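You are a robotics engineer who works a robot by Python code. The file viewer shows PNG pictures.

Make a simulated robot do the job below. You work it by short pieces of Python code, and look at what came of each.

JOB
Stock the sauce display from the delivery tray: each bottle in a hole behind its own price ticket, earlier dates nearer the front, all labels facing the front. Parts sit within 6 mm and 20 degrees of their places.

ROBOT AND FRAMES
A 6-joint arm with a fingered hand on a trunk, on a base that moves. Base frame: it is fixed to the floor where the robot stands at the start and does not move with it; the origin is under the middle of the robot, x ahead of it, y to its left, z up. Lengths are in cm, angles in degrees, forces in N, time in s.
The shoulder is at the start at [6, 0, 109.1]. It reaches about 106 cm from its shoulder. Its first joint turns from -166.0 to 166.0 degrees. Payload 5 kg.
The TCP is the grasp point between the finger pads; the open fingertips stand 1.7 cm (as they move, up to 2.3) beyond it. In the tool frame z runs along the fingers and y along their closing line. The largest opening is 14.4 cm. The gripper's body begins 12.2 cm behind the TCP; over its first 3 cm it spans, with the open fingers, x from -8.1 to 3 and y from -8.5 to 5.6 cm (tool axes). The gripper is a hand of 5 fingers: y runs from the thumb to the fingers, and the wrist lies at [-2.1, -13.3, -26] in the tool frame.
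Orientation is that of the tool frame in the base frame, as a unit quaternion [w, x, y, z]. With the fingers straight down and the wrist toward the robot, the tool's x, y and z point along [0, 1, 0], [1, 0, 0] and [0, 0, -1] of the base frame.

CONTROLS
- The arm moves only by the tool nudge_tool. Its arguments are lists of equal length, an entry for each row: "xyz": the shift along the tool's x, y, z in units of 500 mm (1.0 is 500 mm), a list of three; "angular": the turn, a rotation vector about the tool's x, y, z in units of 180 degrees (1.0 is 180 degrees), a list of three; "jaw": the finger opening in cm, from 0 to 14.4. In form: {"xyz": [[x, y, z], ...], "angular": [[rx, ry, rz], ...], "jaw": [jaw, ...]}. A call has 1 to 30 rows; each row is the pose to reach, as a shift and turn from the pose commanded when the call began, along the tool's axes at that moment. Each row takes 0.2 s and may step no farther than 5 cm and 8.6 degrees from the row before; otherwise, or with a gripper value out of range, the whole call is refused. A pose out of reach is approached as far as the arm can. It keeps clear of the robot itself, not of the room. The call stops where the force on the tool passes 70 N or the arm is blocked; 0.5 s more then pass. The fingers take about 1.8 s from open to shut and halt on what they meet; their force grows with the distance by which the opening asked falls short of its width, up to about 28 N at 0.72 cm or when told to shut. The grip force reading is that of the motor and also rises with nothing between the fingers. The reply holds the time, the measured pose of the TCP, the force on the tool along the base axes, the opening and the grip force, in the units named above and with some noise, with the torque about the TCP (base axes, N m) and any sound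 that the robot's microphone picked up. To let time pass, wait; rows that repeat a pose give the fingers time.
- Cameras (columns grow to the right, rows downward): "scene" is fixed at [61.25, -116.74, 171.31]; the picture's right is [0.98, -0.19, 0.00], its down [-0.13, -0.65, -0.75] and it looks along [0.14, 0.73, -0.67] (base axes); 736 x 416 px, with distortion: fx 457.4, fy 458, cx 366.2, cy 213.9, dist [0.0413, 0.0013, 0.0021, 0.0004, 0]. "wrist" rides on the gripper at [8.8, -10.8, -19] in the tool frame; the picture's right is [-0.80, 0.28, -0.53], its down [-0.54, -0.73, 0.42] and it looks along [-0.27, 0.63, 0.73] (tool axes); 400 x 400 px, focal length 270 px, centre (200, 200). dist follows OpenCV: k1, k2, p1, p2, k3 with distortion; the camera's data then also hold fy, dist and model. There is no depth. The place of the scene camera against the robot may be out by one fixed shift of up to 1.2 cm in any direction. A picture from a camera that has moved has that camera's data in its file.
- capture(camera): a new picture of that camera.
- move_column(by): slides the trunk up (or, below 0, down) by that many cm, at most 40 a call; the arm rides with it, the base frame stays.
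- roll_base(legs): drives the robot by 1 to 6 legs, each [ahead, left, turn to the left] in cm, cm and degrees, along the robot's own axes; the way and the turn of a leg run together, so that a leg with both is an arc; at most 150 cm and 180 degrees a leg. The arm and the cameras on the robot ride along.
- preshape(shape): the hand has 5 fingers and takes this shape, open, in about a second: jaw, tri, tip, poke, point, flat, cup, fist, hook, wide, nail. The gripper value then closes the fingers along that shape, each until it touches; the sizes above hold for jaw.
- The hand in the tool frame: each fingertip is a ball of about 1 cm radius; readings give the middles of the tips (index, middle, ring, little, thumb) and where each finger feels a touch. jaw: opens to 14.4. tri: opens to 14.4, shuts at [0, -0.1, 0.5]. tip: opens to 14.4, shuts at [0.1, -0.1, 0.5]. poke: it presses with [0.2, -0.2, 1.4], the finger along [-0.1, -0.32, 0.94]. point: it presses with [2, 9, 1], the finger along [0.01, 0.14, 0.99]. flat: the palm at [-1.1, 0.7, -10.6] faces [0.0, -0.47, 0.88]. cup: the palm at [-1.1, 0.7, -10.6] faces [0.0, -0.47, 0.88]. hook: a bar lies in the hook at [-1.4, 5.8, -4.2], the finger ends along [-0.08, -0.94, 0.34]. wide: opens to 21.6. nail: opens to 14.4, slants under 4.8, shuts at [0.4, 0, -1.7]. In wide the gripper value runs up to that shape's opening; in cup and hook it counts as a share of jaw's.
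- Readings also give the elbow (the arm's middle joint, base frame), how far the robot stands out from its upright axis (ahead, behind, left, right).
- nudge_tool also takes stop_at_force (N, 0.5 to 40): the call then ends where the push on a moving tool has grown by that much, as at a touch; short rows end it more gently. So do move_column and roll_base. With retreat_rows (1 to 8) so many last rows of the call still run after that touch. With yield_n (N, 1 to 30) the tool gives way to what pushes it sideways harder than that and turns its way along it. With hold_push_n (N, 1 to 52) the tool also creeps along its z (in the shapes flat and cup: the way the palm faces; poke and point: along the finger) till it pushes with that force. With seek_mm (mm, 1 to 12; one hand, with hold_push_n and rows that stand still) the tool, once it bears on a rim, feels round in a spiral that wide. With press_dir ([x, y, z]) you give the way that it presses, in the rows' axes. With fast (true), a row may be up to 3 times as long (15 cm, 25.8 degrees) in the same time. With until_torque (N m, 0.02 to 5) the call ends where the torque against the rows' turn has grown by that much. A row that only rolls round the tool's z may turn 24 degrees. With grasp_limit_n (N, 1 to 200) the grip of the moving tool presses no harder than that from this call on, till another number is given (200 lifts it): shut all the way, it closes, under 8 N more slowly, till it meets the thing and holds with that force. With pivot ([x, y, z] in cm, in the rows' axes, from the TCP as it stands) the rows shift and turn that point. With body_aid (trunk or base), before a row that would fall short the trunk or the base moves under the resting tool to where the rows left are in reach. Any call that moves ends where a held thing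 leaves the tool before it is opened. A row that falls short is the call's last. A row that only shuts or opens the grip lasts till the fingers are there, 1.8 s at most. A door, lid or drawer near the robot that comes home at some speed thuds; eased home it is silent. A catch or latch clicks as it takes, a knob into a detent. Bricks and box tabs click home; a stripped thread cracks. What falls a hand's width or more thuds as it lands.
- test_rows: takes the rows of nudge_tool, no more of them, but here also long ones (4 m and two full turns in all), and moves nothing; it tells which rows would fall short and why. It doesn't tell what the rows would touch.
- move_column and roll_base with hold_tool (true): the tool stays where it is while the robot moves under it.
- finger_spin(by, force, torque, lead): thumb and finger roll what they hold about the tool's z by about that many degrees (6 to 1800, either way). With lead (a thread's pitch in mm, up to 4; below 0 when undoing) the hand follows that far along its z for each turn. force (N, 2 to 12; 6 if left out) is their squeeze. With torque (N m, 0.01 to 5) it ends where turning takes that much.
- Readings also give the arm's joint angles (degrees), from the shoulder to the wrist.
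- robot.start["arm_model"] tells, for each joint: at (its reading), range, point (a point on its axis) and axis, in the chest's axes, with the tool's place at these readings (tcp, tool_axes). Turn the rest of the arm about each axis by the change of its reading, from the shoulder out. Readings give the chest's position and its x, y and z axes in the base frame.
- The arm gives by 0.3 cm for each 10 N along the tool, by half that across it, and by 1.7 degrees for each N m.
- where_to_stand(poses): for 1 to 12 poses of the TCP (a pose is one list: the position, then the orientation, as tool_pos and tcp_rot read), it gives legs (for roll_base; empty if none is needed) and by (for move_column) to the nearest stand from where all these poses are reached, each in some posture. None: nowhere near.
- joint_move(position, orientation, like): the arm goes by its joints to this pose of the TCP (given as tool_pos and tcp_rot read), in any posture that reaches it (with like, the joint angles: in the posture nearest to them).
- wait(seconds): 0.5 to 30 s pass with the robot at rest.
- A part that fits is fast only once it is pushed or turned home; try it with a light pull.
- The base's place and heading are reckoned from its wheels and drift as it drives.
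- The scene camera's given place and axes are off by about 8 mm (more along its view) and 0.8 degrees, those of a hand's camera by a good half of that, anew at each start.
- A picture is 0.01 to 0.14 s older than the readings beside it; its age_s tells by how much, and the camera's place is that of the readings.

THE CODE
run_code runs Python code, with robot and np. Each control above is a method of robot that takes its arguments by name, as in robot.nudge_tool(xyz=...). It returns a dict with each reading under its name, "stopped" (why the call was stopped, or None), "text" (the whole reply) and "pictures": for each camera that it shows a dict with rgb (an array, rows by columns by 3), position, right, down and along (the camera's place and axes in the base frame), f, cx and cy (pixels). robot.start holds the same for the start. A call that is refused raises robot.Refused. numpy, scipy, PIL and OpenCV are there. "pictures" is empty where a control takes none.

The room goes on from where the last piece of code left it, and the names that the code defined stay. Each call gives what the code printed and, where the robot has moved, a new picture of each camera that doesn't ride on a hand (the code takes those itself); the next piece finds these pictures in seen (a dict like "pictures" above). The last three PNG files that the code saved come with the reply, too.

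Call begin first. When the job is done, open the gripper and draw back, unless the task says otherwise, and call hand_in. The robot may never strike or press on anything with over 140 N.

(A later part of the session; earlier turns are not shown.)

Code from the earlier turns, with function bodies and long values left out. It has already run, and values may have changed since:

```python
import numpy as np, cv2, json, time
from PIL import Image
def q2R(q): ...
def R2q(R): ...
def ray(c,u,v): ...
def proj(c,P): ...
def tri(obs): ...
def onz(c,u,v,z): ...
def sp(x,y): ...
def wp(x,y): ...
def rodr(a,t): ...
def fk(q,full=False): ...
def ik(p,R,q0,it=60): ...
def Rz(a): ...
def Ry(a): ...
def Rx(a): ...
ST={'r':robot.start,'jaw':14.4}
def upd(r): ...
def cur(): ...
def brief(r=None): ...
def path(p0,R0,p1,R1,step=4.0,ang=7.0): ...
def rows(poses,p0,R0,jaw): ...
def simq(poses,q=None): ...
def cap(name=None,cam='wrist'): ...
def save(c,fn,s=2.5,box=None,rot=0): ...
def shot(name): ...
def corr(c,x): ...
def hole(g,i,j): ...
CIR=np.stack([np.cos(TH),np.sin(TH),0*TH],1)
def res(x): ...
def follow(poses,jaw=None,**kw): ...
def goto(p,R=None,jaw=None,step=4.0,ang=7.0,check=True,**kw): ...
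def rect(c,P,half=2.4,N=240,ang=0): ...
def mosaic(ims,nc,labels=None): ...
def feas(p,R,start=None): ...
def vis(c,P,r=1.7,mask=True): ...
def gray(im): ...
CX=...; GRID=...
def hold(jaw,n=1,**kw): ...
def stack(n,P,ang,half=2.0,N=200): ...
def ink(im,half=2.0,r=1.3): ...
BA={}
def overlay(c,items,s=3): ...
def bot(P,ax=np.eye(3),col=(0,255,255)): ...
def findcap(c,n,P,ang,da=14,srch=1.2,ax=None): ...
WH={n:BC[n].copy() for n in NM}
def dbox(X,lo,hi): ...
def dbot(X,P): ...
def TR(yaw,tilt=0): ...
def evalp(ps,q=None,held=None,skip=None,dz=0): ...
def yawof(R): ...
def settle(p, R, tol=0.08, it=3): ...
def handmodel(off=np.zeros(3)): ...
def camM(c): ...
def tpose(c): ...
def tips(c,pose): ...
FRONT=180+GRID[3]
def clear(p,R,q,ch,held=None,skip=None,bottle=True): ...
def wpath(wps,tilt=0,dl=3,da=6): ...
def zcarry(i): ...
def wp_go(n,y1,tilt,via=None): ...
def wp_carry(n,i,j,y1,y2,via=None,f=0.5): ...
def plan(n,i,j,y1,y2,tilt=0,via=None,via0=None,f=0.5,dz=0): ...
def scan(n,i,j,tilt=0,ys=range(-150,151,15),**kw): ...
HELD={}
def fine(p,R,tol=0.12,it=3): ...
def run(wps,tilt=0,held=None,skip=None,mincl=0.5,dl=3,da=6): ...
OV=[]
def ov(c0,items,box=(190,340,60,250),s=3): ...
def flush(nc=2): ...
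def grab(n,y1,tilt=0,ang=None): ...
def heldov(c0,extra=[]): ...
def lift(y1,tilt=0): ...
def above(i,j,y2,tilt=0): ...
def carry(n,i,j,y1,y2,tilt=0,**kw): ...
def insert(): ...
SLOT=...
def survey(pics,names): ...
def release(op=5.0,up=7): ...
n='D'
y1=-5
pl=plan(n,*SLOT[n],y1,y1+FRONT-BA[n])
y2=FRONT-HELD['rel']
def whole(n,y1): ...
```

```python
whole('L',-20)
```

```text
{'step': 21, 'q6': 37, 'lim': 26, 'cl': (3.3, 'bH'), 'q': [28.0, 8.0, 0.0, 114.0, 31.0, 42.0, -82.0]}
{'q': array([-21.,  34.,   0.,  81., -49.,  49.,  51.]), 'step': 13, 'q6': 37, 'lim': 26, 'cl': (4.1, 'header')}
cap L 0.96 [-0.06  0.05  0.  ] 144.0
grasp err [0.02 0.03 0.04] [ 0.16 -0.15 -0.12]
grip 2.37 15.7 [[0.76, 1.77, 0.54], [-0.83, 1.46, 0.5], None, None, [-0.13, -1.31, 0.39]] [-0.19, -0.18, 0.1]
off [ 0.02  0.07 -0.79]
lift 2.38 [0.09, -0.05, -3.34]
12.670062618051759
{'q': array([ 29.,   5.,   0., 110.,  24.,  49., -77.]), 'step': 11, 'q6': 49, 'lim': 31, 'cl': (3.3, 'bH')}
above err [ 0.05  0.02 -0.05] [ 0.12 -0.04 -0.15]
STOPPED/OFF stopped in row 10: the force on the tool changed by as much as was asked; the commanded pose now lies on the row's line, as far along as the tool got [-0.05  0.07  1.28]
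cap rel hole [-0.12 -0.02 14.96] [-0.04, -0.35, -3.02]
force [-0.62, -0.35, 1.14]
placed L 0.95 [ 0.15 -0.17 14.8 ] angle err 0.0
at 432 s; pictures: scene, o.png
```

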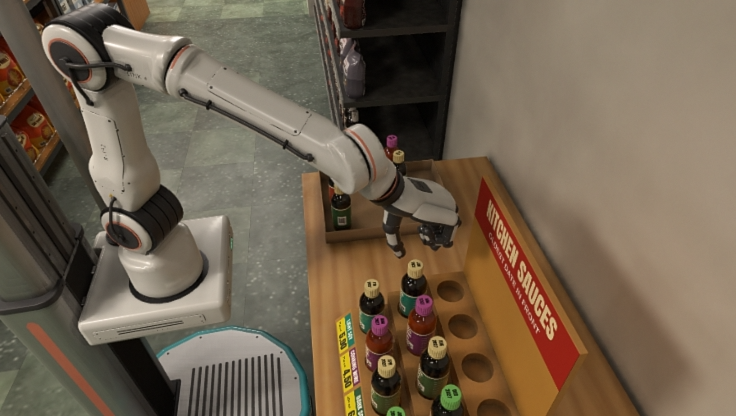

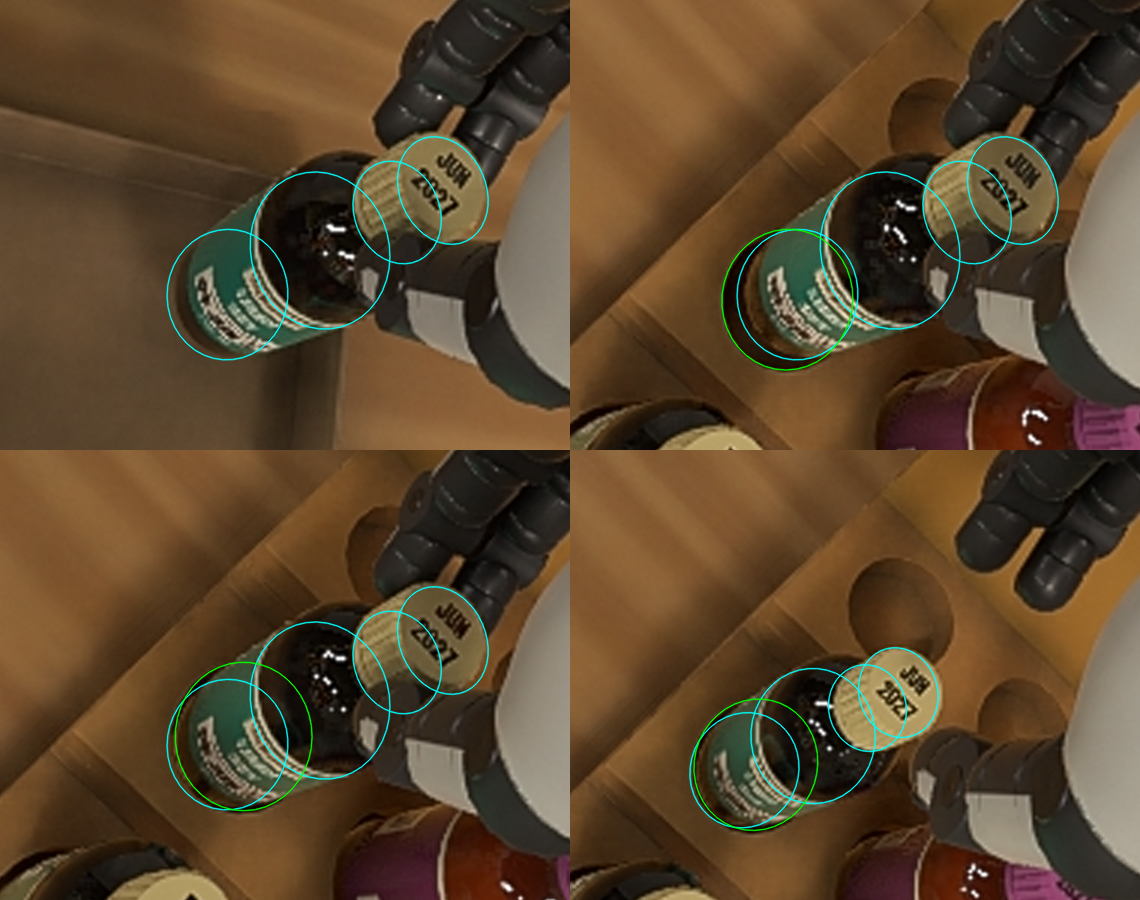

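```python
run([(ST['cmd'][0],ST['yaw']),([80,-48,112],15)])
ch=np.array(ST['r']['chest position'])
for tilt in (0,8,12,16,20):
    o=[]
    for y in (-120,-110,-100,-93,-85,-75,-65):
        P=hole(GRID,2,2)+[0,0,14];q,ok=ik(P-ch,TR(y,tilt),[20,20,0,90,-50,70,60]);c_=clear(P,TR(y,tilt),q,ch,held='I');o.append((y,ok,round(float(c_[0]),1),c_[1]))
    print(tilt,o)
def scanb(n,tilt,y2s=(-110,-102,-93,-85),**kw):
    for y2 in y2s:
        for k in(-1,0,1):
            y1=y2-(FRONT-BA[n])+360*k
            if abs(y1)<230:print(n,tilt,round(y1),y2,plan(n,*SLOT[n],y1,y2,tilt,**kw))
for n in 'EICG':scanb(n,12)
```

```text
0 [(-120, True, -1.3, 'header'), (-110, True, -0.5, 'header'), (-100, True, 0.3, 'header'), (-93, True, 0.9, 'header'), (-85, True, 0.0, 'header'), (-75, True, -1.0, 'header'), (-65, True, -1.3, 'header')]
8 [(-120, True, -0.0, 'header'), (-110, True, 1.0, 'header'), (-100, True, 2.0, 'header'), (-93, True, 1.6, 'header'), (-85, True, 0.6, 'header'), (-75, True, -0.5, 'header'), (-65, True, -1.3, 'header')]
12 [(-120, True, 0.5, 'header'), (-110, True, 1.5, 'header'), (-100, True, 2.4, 'header'), (-93, True, 1.9, 'header'), (-85, True, 1.0, 'header'), (-75, True, -0.1, 'header'), (-65, True, -1.2, 'header')]
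16 [(-120, True, 0.8, 'header'), (-110, True, 1.7, 'header'), (-100, True, 2.4, 'header'), (-93, True, 2.0, 'header'), (-85, True, 1.3, 'header'), (-75, True, 0.2, 'header'), (-65, True, -0.9, 'header')]
20 [(-120, True, 1.0, 'header'), (-110, True, 1.8, 'header'), (-100, True, 2.4, 'header'), (-93, True, 2.0, 'header'), (-85, True, 1.5, 'header'), (-75, True, 0.5, 'header'), (-65, True, -0.6, 'header')]
E 12 124 -110 {'step': 18, 'q6': 54, 'lim': 31, 'cl': (1.5, 'header'), 'q': [28.0, 36.0, 0.0, 68.0, -61.0, 76.0, 79.0]}
E 12 -228 -102 go
E 12 132 -102 {'step': 15, 'q6': 54, 'lim': 21, 'cl': (2.2, 'header'), 'q': [29.0, 33.0, 0.0, 73.0, -57.0, 67.0, 76.0]}
E 12 -219 -93 go
E 12 141 -93 {'step': 13, 'q6': 54, 'lim': 7, 'cl': (1.9, 'header'), 'q': [30.0, 31.0, 0.0, 77.0, -52.0, 58.0, 69.0]}
E 12 -211 -85 go
E 12 149 -85 carry
I 12 94 -110 {'step': 14, 'q6': 55, 'lim': 35, 'cl': (1.5, 'E'), 'q': [20.0, 30.0, 0.0, 77.0, -63.0, 79.0, 87.0]}
I 12 102 -102 {'step': 13, 'q6': 54, 'lim': 35, 'cl': (1.3, 'E'), 'q': [21.0, 27.0, 0.0, 82.0, -61.0, 70.0, 84.0]}
I 12 111 -93 {'step': 13, 'q6': 54, 'lim': 34, 'cl': (1.4, 'E'), 'q': [22.0, 25.0, 0.0, 86.0, -57.0, 61.0, 79.0]}
I 12 119 -85 {'step': 12, 'q6': 54, 'lim': 26, 'cl': (1.0, 'header'), 'q': [24.0, 23.0, 0.0, 89.0, -52.0, 54.0, 72.0]}
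C 12 -91 -110 go
C 12 -83 -102 go
C 12 -74 -93 carry
C 12 -66 -85 {'step': 21, 'q6': 45, 'lim': 25, 'cl': (0.4, 'G'), 'q': [15.0, 19.0, 0.0, 95.0, -57.0, 59.0, 81.0]}
G 12 -66 -110 {'step': 20, 'q6': 45, 'lim': 25, 'cl': (1.5, 'header'), 'q': [2.0, 26.0, 0.0, 84.0, -67.0, 91.0, 97.0]}
G 12 -58 -102 {'step': 24, 'q6': 45, 'lim': 25, 'cl': (2.2, 'header'), 'q': [3.0, 23.0, 0.0, 88.0, -65.0, 82.0, 95.0]}
G 12 -49 -93 {'step': 21, 'q6': 45, 'lim': 25, 'cl': (1.9, 'header'), 'q': [4.0, 20.0, 0.0, 93.0, -63.0, 73.0, 92.0]}
G 12 -41 -85 {'step': 26, 'q6': 44, 'lim': 25, 'cl': (1.0, 'header'), 'q': [5.0, 17.0, 0.0, 97.0, -61.0, 65.0, 88.0]}
at 433 s; pictures: scene
```

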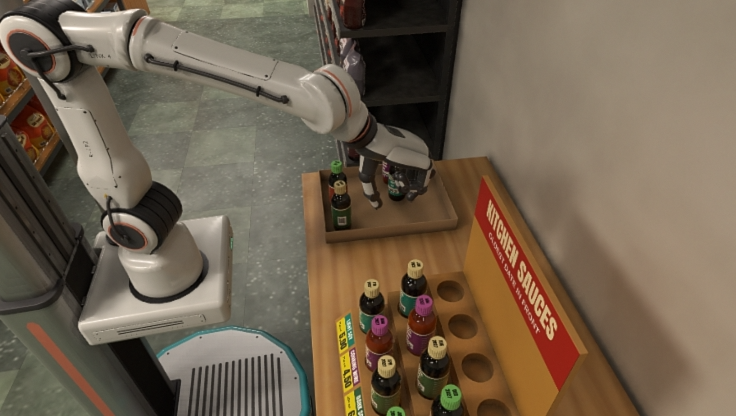

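```python
n='E';tilt=12;y2=-102;y1=y2-(FRONT-BA[n])+360
print(y1,plan(n,*SLOT[n],y1,y2,tilt,via=[80,-46],f=0.8))
print(run(wp_go(n,y1,tilt),tilt,skip=n));grab(n,y1,tilt);lift(y1,tilt);print(ST['r']['fingertips'],ST['r']['touch'])
goto(HELD['G']+[0,0,8],step=1.5);hold(0,3);c0=cap();heldov(c0);flush()
s=cap('s','scene');save(s,'s.png',6,(270,80,430,240))
```

```text
132.32993738194824 {'step': 15, 'q6': 53, 'lim': 21, 'cl': (2.2, 'header'), 'q': [29.0, 33.0, 0.0, 73.0, -57.0, 67.0, 76.0]}
{'q': array([ -24.,   37.,    0.,   77.,   -3.,  109., -146.]), 'step': 8, 'q6': 55, 'lim': 25, 'cl': (5.4, 'I')}
cap E 0.94 [-0.02 -0.09  0.  ] 51.0
grasp err [ 0.02 -0.06 -0.08] [0.   0.01 0.05]
grip 2.4 15.5 [[0.68, 1.33, 0.52], [-0.99, 1.28, 0.63], None, None, [0.05, -1.62, 0.42]] [-0.26, 0.3, 0.14]
off [ 0.27  0.   -0.62]
lift 2.3 [-0.08, -0.11, -2.87]
[[1.38, 1.76, 0.64], [-1.26, 2.01, 0.51], [-3.46, -0.71, -9.26], [-5.25, -0.75, -10.04], [-0.03, -2.45, 0.4]] [[0.83, 1.3, 0.54], [-0.84, 1.27, 0.62], None, None, [-0.04, -1.59, 0.39]]
at 448 s; pictures: scene, o.png, s.png
```

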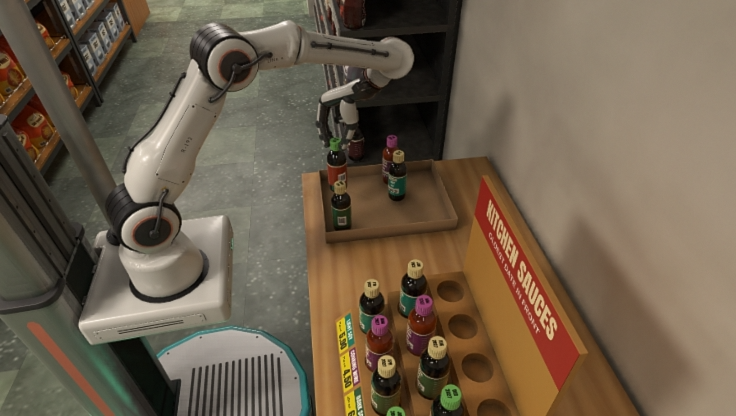

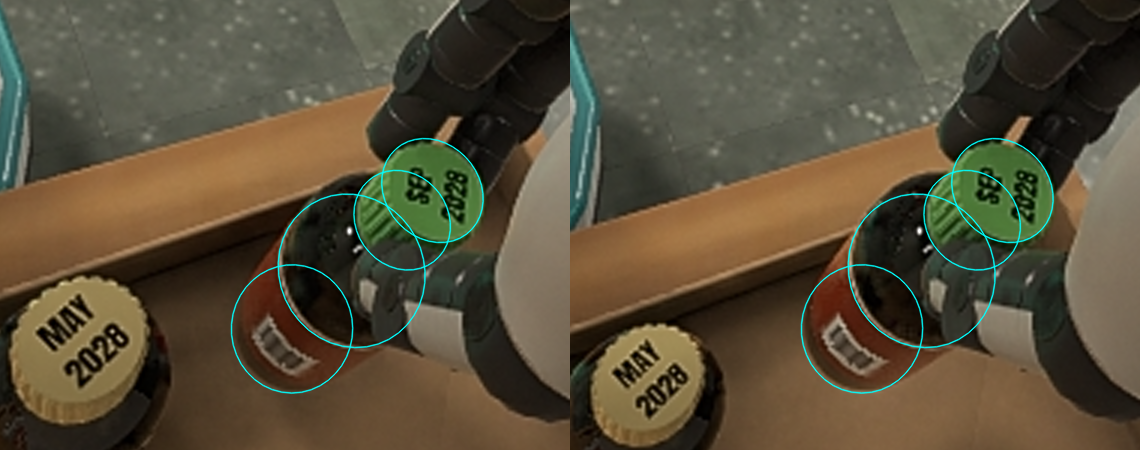

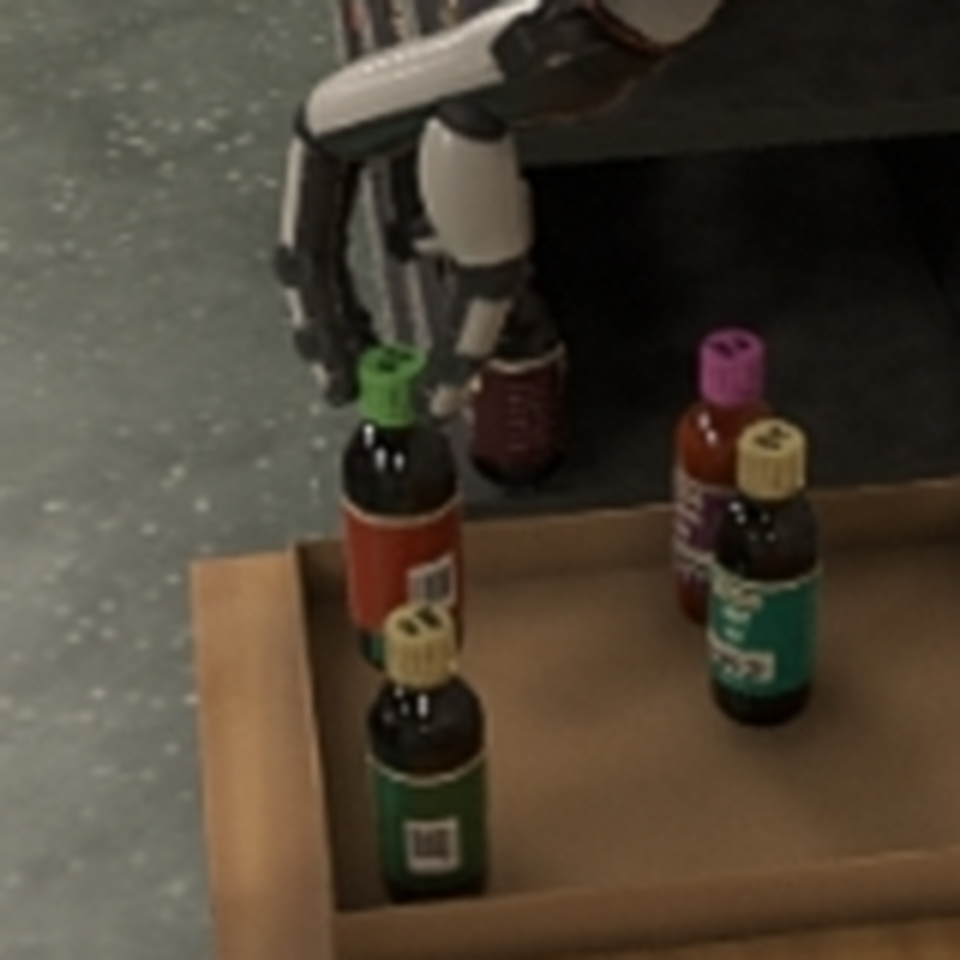

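```python
def carryb(n,y1,y2,tilt):
    Hh=hole(GRID,*SLOT[n]);p=ST['cmd'][0];T=Hh+[0,0,17.85]-TR(y2,tilt)@HELD['off']
    w=[(p,y1),([*p[:2],113],y1),([80,-44,120],y1+(y2-y1)*.8),([T[0]-6,min(T[1],-56),120],y2)]
    print(run(w,tilt,held=n))
    print(run([w[-1],([*T[:2],120],y2)],tilt,held=n,dl=1.5))
    r=goto(T+[0,0,1.5],TR(y2,tilt),step=1.0,stop_at_force=5)
    if r['stopped']:raise Exception(r['text'])
    above(*SLOT[n],y2,tilt)
y2=FRONT-HELD['rel']-360;print(y2)
carryb(n,y1,y2,tilt);brief();flush()
s=cap('s','scene');save(s,'s.png',4,(380,200,640,416))
```

```text
-102.0
{'q': array([ 32.,  22.,   0.,  67., -57.,  82.,  56.]), 'step': 9, 'q6': 53, 'lim': 21, 'cl': (3.7, 'bA')}
{'q': array([ 29.,  33.,   0.,  51., -60.,  90.,  53.]), 'step': 5, 'q6': 84, 'lim': 49, 'cl': (3.2, 'header')}
above err [ 0.06 -0.01  0.09] [-0.11  0.04 -0.1 ]
t 467.1 pos [ 89.93 -85.05 106.99] yaw -101.8 z [ 0.204 -0.041 -0.978] F [0.0, -0.7, -2.8] grip 2.25 20.4 q [28.7, 31.6, 0.0, 70.9, -56.8, 70.7, 71.5] stop None
at 467 s; pictures: scene, o.png, s.png
```

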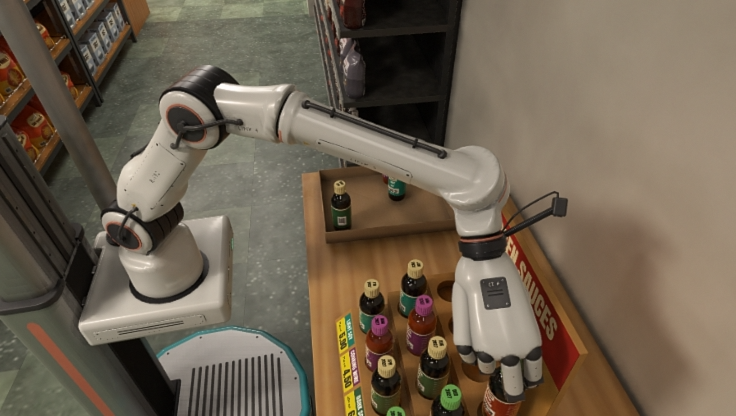

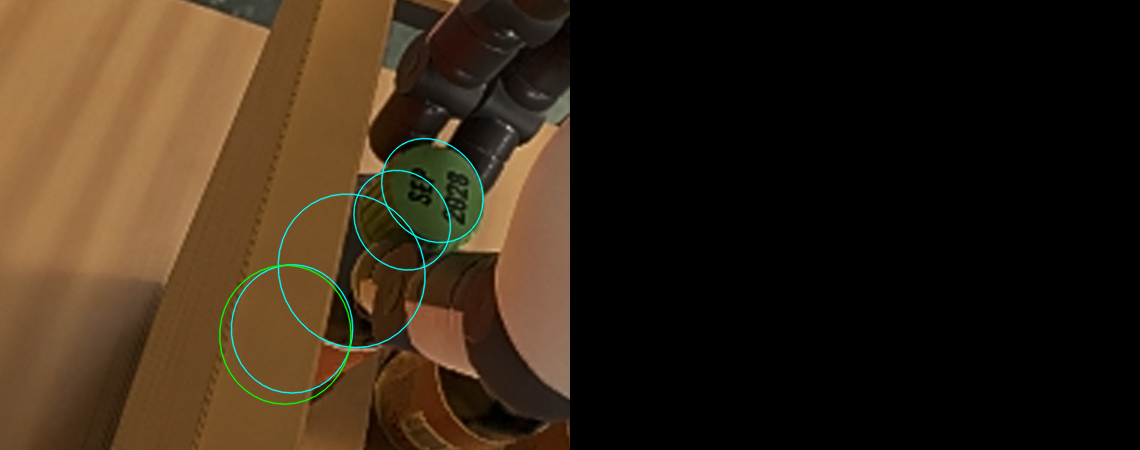

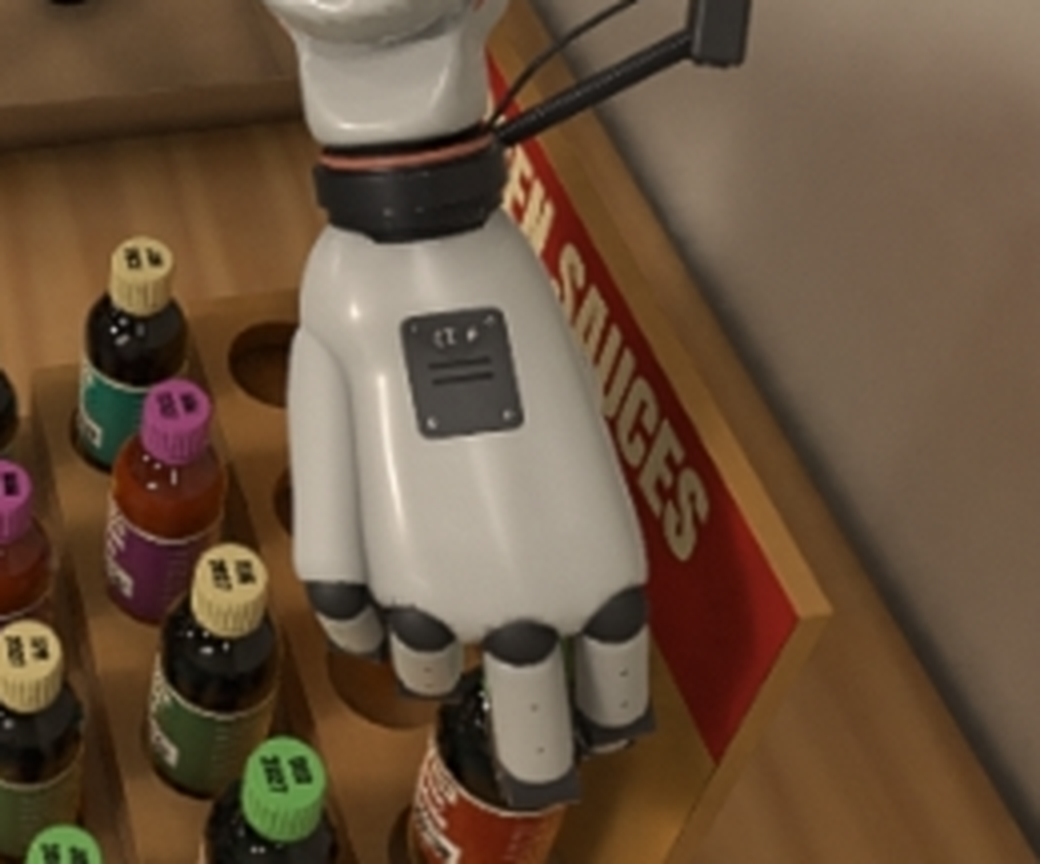

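```python
try: insert();release(op=4.8,up=7)
finally: flush()
brief()
```

```text
STOPPED/OFF stopped in row 11: the force on the tool changed by as much as was asked; the commanded pose now lies on the row's line, as far along as the tool got [0.19 0.06 1.11]
cap rel hole [ 0.06  0.03 15.22] [-0.02, -0.12, -1.24]
force [0.14, 0.17, -0.19]
placed E 0.59 [ 0.43 -0.12 14.8 ] angle err -2.0
t 477.3 pos [ 89.79 -85.16 111.19] yaw -102.2 z [ 0.201 -0.044 -0.979] F [-0.2, 0.8, -0.2] grip 4.79 0.0 q [28.5, 31.4, 0.0, 65.5, -57.4, 76.8, 66.2] stop None
at 477 s; pictures: scene, o.png
```

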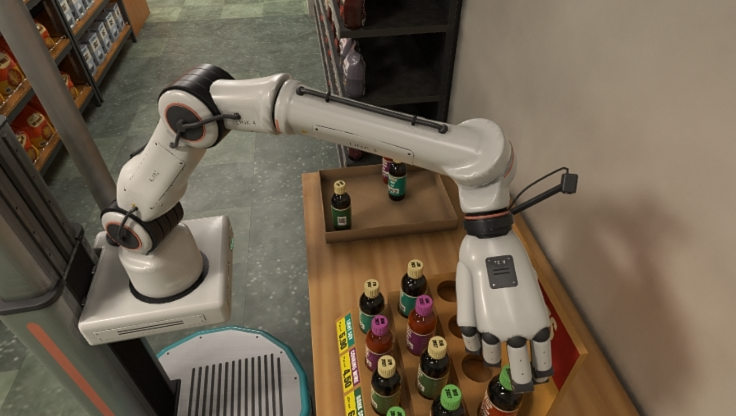

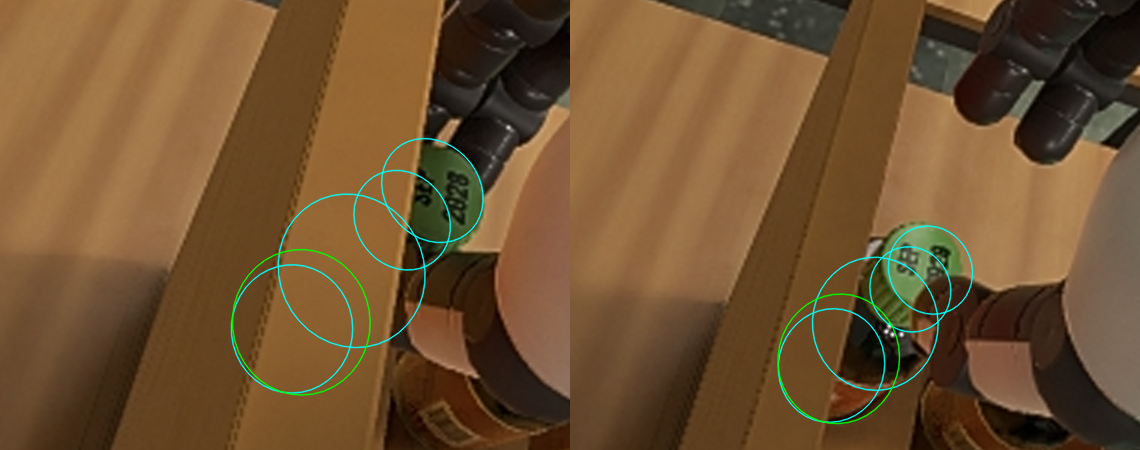

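```python
run([(ST['cmd'][0],ST['yaw'],12),([83,-85,113],-100,8)]);pics=[cap()]
for p,y in [([82,-86,112],-70),([82,-80,112],-50),([81,-88,112],-30),([80,-84,112],-10),([78,-76,110],-85)]:
    run([(ST['cmd'][0],ST['yaw'],ST['tilt']),(p,y,0)]);pics.append(cap())
survey(pics,'EFDABKJ')
for c0 in pics:OV.append(overlay(corr(c0,CX),sum([bot(WH[n])+[(hole(GRID,*SLOT[n])+CIR*3.02,(0,255,0))] for n in 'E'],[])+[(hole(GRID,i,j)+CIR*3.02,(0,255,0)) for i,j in[(2,2),(2,1)]],2)[200:,:500])
flush(3)
```

```text
E 5 tri [ 0.38 -0.06 14.77] res 0.07 flat [ 0.38 -0.03] angle err -0.8
F 4 tri [-0.11  0.22 14.84] res 0.13 flat [-0.11  0.2 ] angle err 0.5
D 5 tri [ 4.000e-02 -1.000e-02  1.475e+01] res 0.09 flat [0.04 0.  ] angle err -2.0
A 1 [-0.12 -0.07 14.8 ] [176.67006261805176]
B 5 tri [-3.000e-01 -1.000e-02  1.477e+01] res 0.11 flat [-0.3 -0. ] angle err -0.8
K 2 tri [-0.15  0.28 14.77] res 0.0 flat [-0.15  0.29] angle err 1.0
at 487 s; pictures: scene, o.png
```

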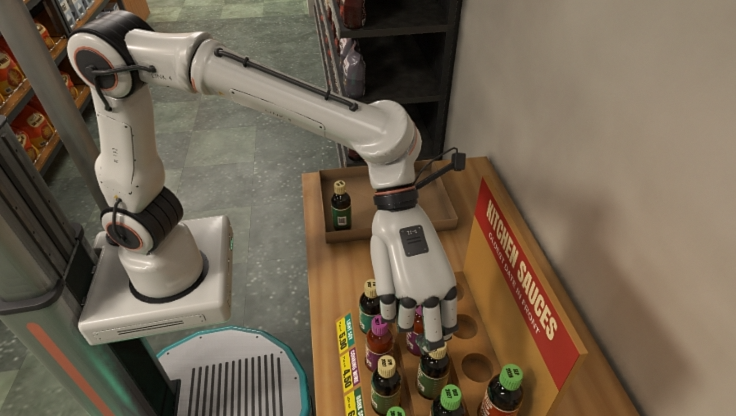

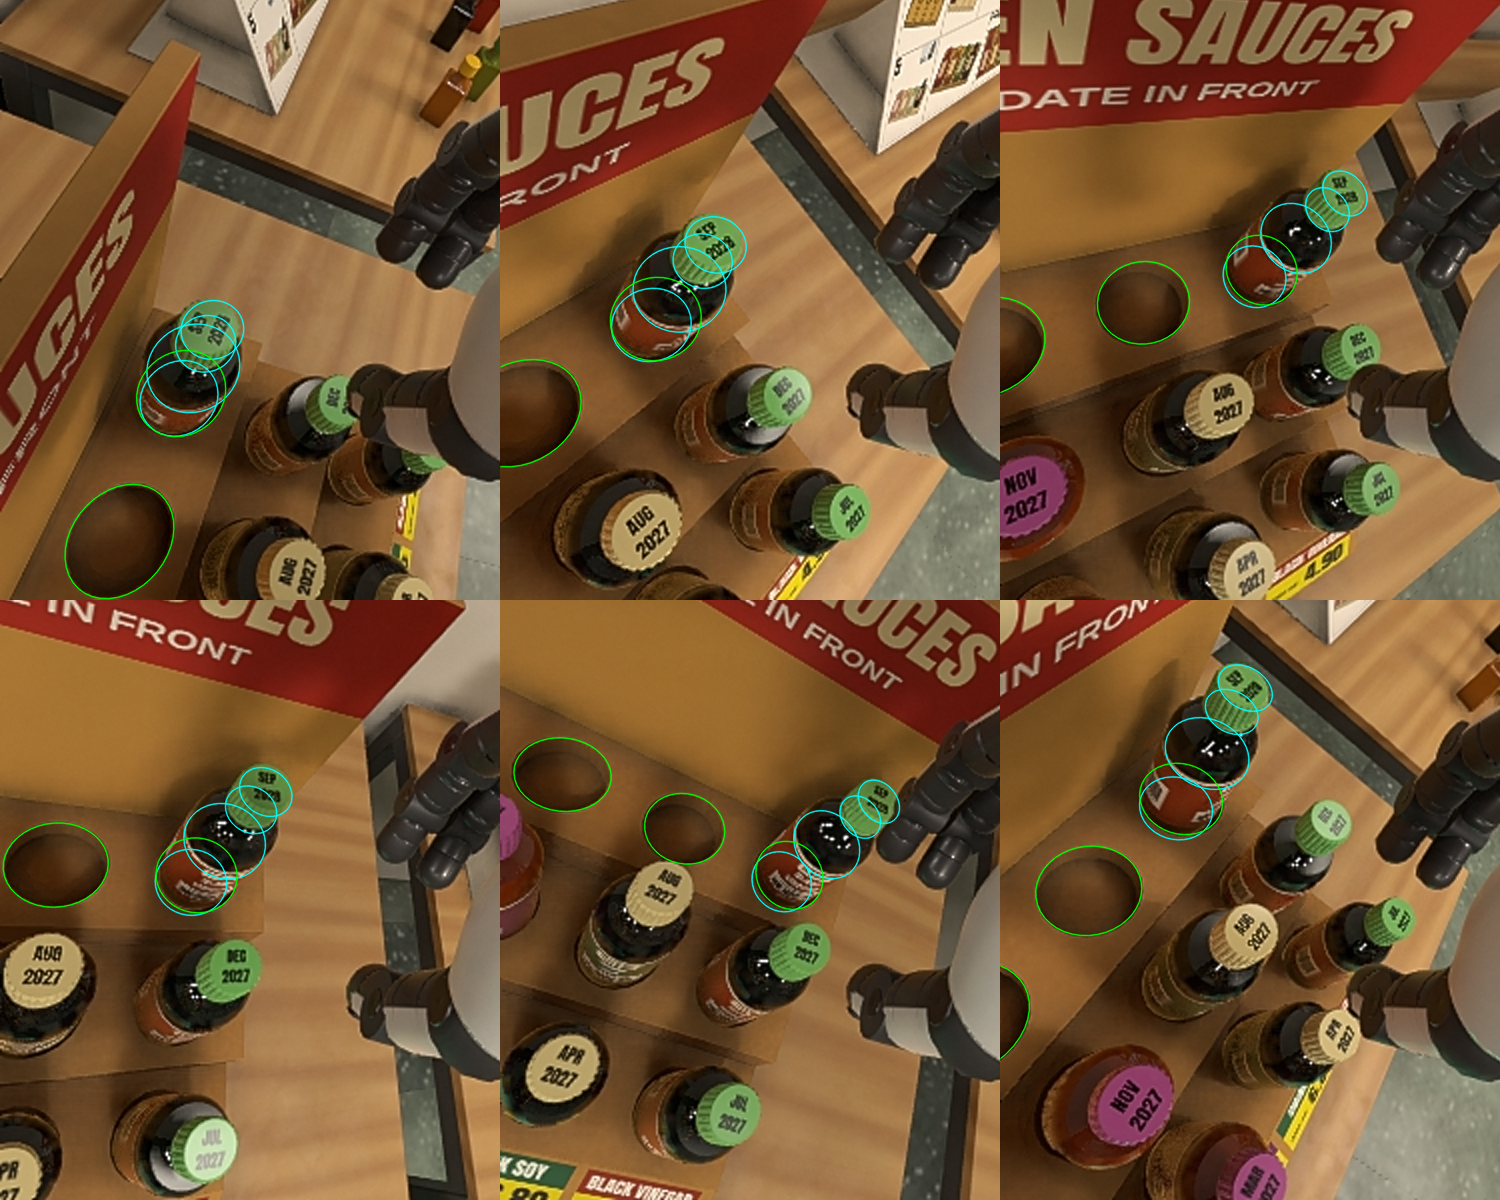

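```python
n='I';tilt=12;y2=-100;y1=y2-(FRONT-BA[n])+360
print(y1,plan(n,*SLOT[n],y1,y2,tilt,via=[80,-44],f=0.8))
print(run(wp_go(n,y1,tilt),tilt,skip=n));grab(n,y1,tilt);lift(y1,tilt)
goto(HELD['G']+[0,0,8],step=1.5);hold(0,3);c0=cap();p,R=tpose(c0)
Image.fromarray(overlay(corr(c0,CX),bot(p+R@HELD['off'],R@HELD['rot']),7)[1550:2350,850:1650]).save('o2.png')
y2=FRONT-HELD['rel']-360;print(y2)
carryb(n,y1,y2,tilt);brief();flush()
s=cap('s','scene');save(s,'s.png',5,(400,240,600,416))
```

```text
104.32993738194824 {'step': 16, 'q6': 41, 'lim': 24, 'cl': (1.4, 'E'), 'q': [21.0, 27.0, 0.0, 83.0, -60.0, 68.0, 83.0]}
{'q': array([ -11.,   23.,    0.,   99.,   11.,   90., -131.]), 'step': 9, 'q6': 41, 'lim': 24, 'cl': (8.3, 'L')}
cap I 0.91 [-0.04 -0.01  0.  ] 21.0
grasp err [-0.1  -0.07  0.08] [-0.2   0.3   0.24]
grip 2.34 13.9 [[0.87, 1.13, 0.5], [-0.94, 1.24, 0.58], None, None, [-0.01, -1.73, 0.39]] [-0.15, -0.03, -0.02]
off [ 0.39 -0.01 -0.8 ]
lift 2.36 [-0.02, -0.35, -3.15]
-100.0
{'q': array([ 24.,  14.,   0.,  78., -60.,  84.,  63.]), 'step': 10, 'q6': 52, 'lim': 31, 'cl': (3.7, 'bA')}
{'q': array([ 21.,  24.,   0.,  64., -62.,  90.,  61.]), 'step': 4, 'q6': 85, 'lim': 62, 'cl': (3.2, 'header')}
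above err [-0.01  0.15 -0.04] [-0.05 -0.18 -0.06]
t 525.6 pos [ 90.23 -75.84 106.76] yaw -99.9 z [ 0.203 -0.034 -0.979] F [0.2, 0.6, -3.4] grip 2.31 19.8 q [21.0, 24.9, 0.0, 81.2, -59.4, 71.5, 78.7] stop None
at 526 s; pictures: scene, o2.png, o.png, s.png
```

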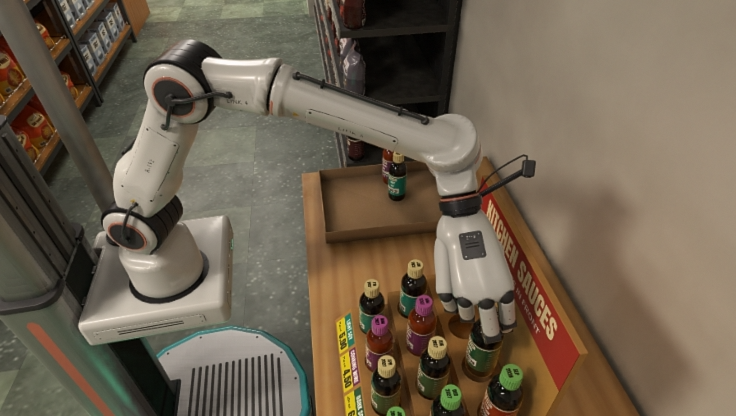

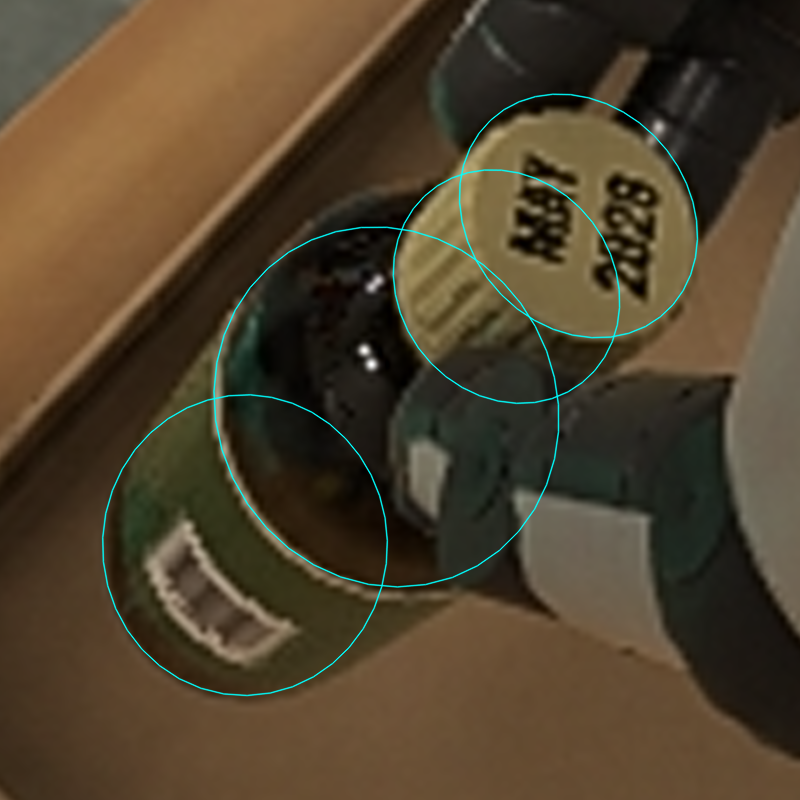

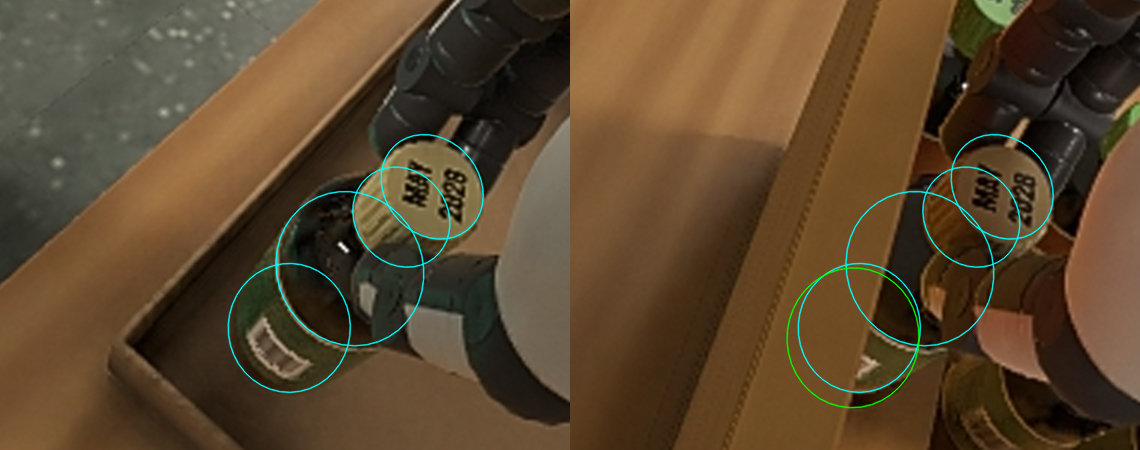

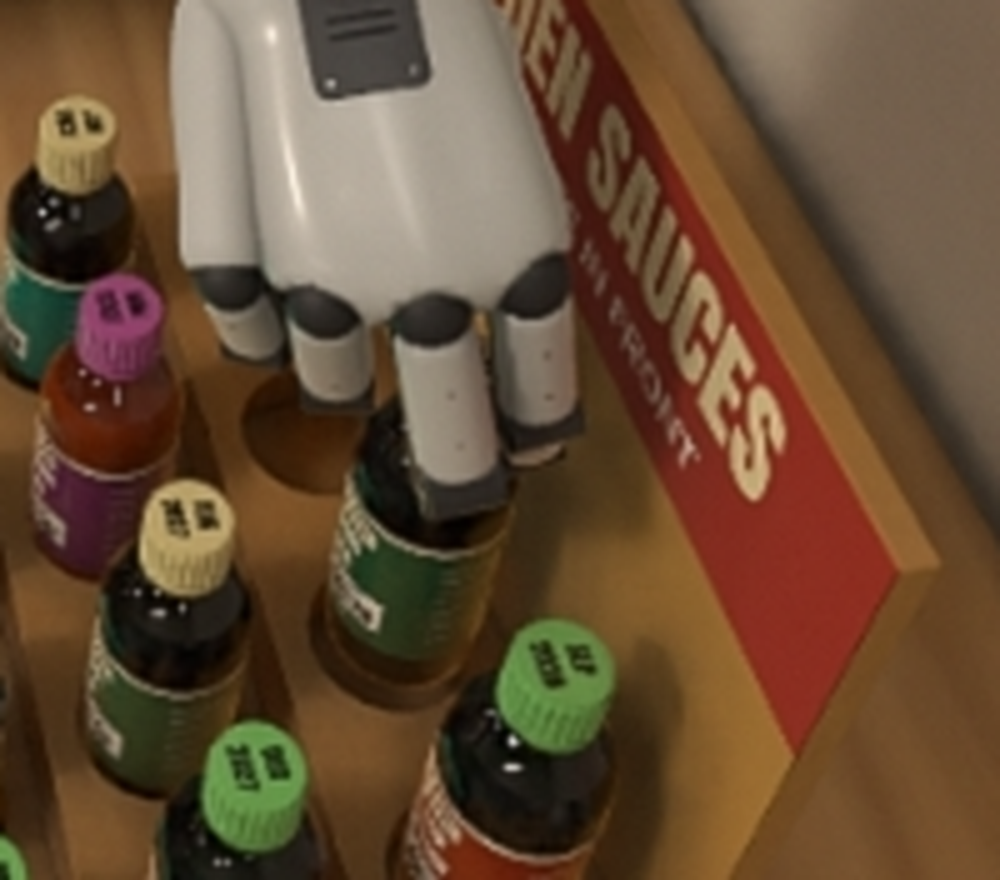

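```python
try: insert();release(op=4.8,up=7)
finally: flush()
run([(ST['cmd'][0],ST['yaw'],12),([82,-74,114],-90,6),([80,-50,114],-50,0)])
print(WH['C'],WH['G'],BA['C'],BA['G'])
```

```text
STOPPED/OFF stopped in row 10: the force on the tool changed by as much as was asked; the commanded pose now lies on the row's line, as far along as the tool got [-0.06 -0.08  1.35]
cap rel hole [ 0.08 -0.12 15.12] [0.13, 0.47, -1.95]
force [0.25, -0.04, 0.1]
placed I 0.65 [ 0.32 -0.06 14.8 ] angle err 0.0
[92.20697641  0.46732327 93.16132444] [92.20961255 -7.9543912  93.16132444] 196 221
at 539 s; pictures: scene, o.png
```

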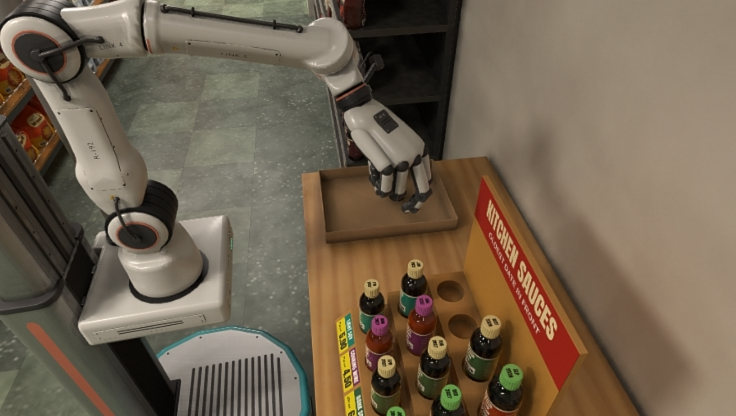

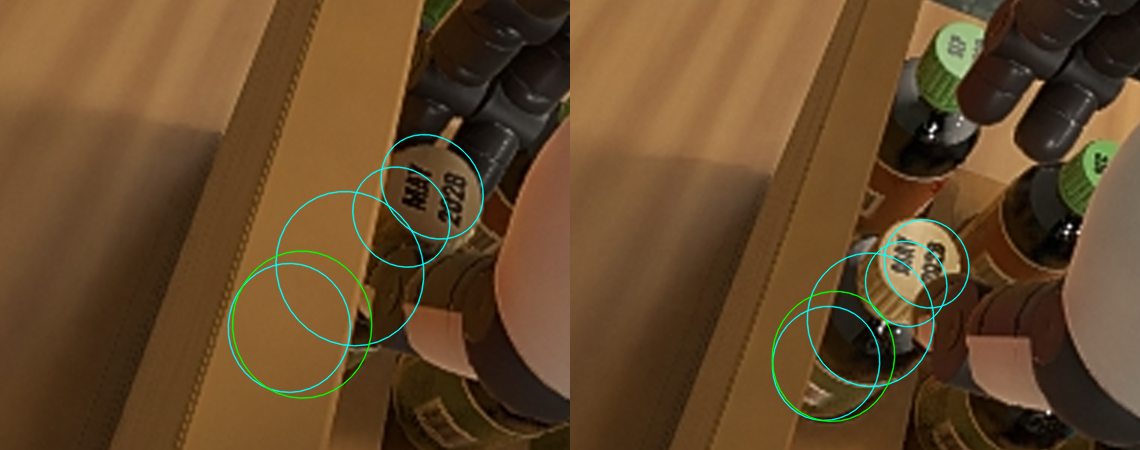

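```python
n='C';y1=-5;y2=35;Pn=np.array([79.5,-10,WH['C'][2]])
keep=WH['C'].copy(),BA['C'];WH['C']=Pn;BA['C']+=40
print(plan('C',2,1,-100-(FRONT-BA['C']),-100,12,via=[80,-44],f=.8));WH['C'],BA['C']=keep
print(run(wp_go(n,y1,0),skip=n));grab(n,y1);lift(y1)
p=ST['cmd'][0];T=Pn-TR(y2)@HELD['off']
print(run([(p,y1),([84,0,p[2]],y1+15),([*T[:2],p[2]],y2)],held=n,dl=1.5,da=4))
goto(T+[0,0,0.9],TR(y2),step=0.5);fine(T+[0,0,0.9],TR(y2),it=1)
r=goto(T-[0,0,1.0],TR(y2),step=0.12,stop_at_force=4);r=upd(robot.wait(seconds=.6));p,R=tpose(cap());print(p+R@HELD['off']-Pn,r['mean force'])
assert abs((p+R@HELD['off']-Pn)[2])<0.5
for k in range(3):
    if r['mean force'][2]>-0.8:break
    goto(ST['cmd'][0]-[0,0,0.08]);r=upd(robot.wait(seconds=0.6))
hold(3.4,2);hold(5.4,2);goto(ST['cmd'][0]+[0,0,5],step=1.5)
c0=cap();f=findcap(corr(c0,CX),n,Pn,HELD['rel']+y2);print(f);WH[n]=f[1];BA[n]=f[2];ov(c0,bot(WH[n]));flush()
```

```text
{'step': 7, 'q6': 55, 'lim': 30, 'cl': (1.4, 'I'), 'q': [12.0, 23.0, 0.0, 88.0, -63.0, 74.0, 89.0]}
{'q': array([-39.,  35.,   0.,  79., -51.,  51.,  53.]), 'step': 5, 'q6': 51, 'lim': 31, 'cl': (5.8, 'G')}
cap C 0.95 [-0.08  0.14  0.  ] 196.0
grasp err [-0.01  0.    0.04] [-0.09 -0.02  0.22]
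grip 2.44 14.1 [[0.73, 1.34, 0.44], [-0.76, 1.53, 0.5], None, None, [-0.09, -1.54, 0.4]] [0.1, 0.01, 0.07]
off [ 0.01  0.06 -0.78]
lift 2.38 [0.12, -0.05, -2.61]
{'q': array([-27.,  10.,   0., 118.,  13.,  18., -28.]), 'step': 15, 'q6': 18, 'lim': 29, 'cl': (3.1, 'bG')}
STOPPED/OFF stopped in row 11: the force on the tool changed by as much as was asked; the commanded pose now lies on the row's line, as far along as the tool got [0.13 0.07 1.13]
[-0.04087953 -0.1190164   0.12829561] [-0.39, 0.27, -2.25]
(0.9225532412528992, array([ 79.69080639, -10.07206193,  93.16132444]), 238.0)
at 567 s; pictures: scene, o.png
```

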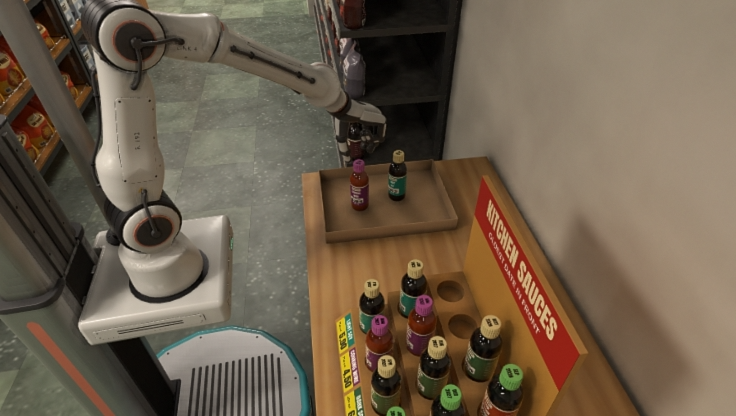

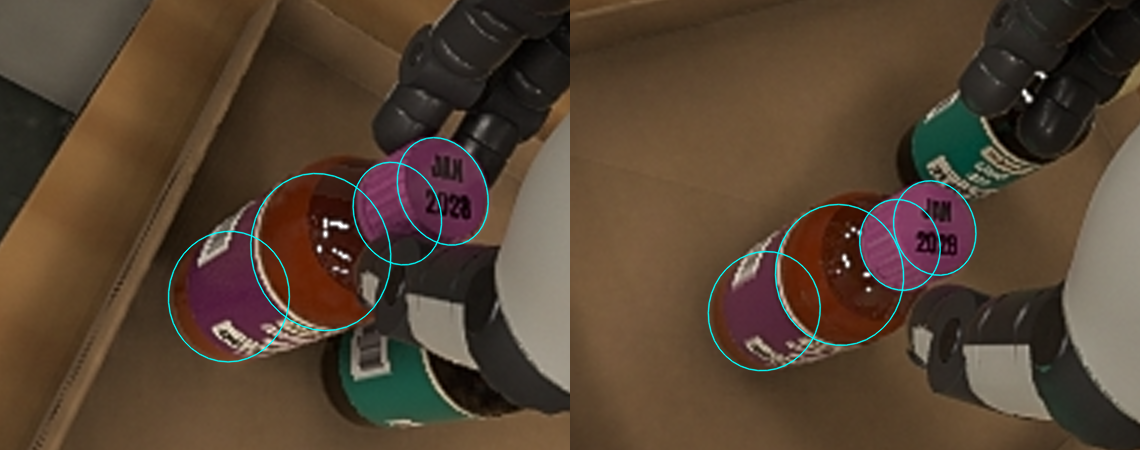

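```python
def above(i,j,y2,tilt=0):
    Hh=hole(GRID,i,j);R2=TR(y2,tilt);T=Hh+[-0.12 if tilt else 0,0,16.85+1.0]-R2@HELD['off']
    goto(T,R2);c0,e,er=fine(T,R2);print('above err',e,er)
    HELD.update(T=T,R=R2,H=Hh);heldov(c0,[(Hh+CIR*3.02,(0,255,0))])
n='C';tilt=12;y1=-100-(FRONT-BA[n])
print(run([(ST['cmd'][0],ST['yaw'],0),(WH[n]+[0,0,4.5],y1,tilt),(WH[n]+[0,0,3.5],y1,tilt)],tilt,skip=n));grab(n,y1,tilt);lift(y1,tilt)
y2=FRONT-HELD['rel'];print(y2)
carryb(n,y1,y2,tilt);brief();flush()
s=cap('s','scene');save(s,'s.png',5,(380,220,580,400))
```

```text
{'q': array([-43.,  13.,   0., 113., -65.,  57., 103.]), 'step': 16, 'q6': 21, 'lim': 29, 'cl': (7.1, 'G')}
cap C 0.96 [0.12 0.11 0.  ] 236.0
grasp err [-0.04  0.06 -0.02] [-0.1  -0.16  0.11]
grip 2.72 14.1 [[0.77, 1.46, 0.44], [-0.92, 1.55, 0.72], None, None, [-0.12, -1.45, 0.22]] [-0.06, 0.15, 0.06]
off [ 0.25 -0.02 -0.77]
lift 2.39 [-0.18, -0.17, -2.97]
-98.0
{'q': array([ 14.,   9.,   0.,  84., -63.,  88.,  68.]), 'step': 4, 'q6': 58, 'lim': 34, 'cl': (3.7, 'bA')}
{'q': array([ 13.,  20.,   0.,  70., -65.,  93.,  66.]), 'step': 4, 'q6': 89, 'lim': 66, 'cl': (2.9, 'header')}
above err [-0.02 -0.03  0.  ] [-0.11 -0.1  -0.03]
t 590.9 pos [ 90.92 -66.66 106.86] yaw -97.9 z [ 0.206 -0.024 -0.978] F [0.6, -0.3, -2.9] grip 2.35 20.5 q [12.5, 20.8, 0.0, 87.0, -61.7, 74.9, 84.2] stop None
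at 591 s; pictures: scene, o.png, s.png
```

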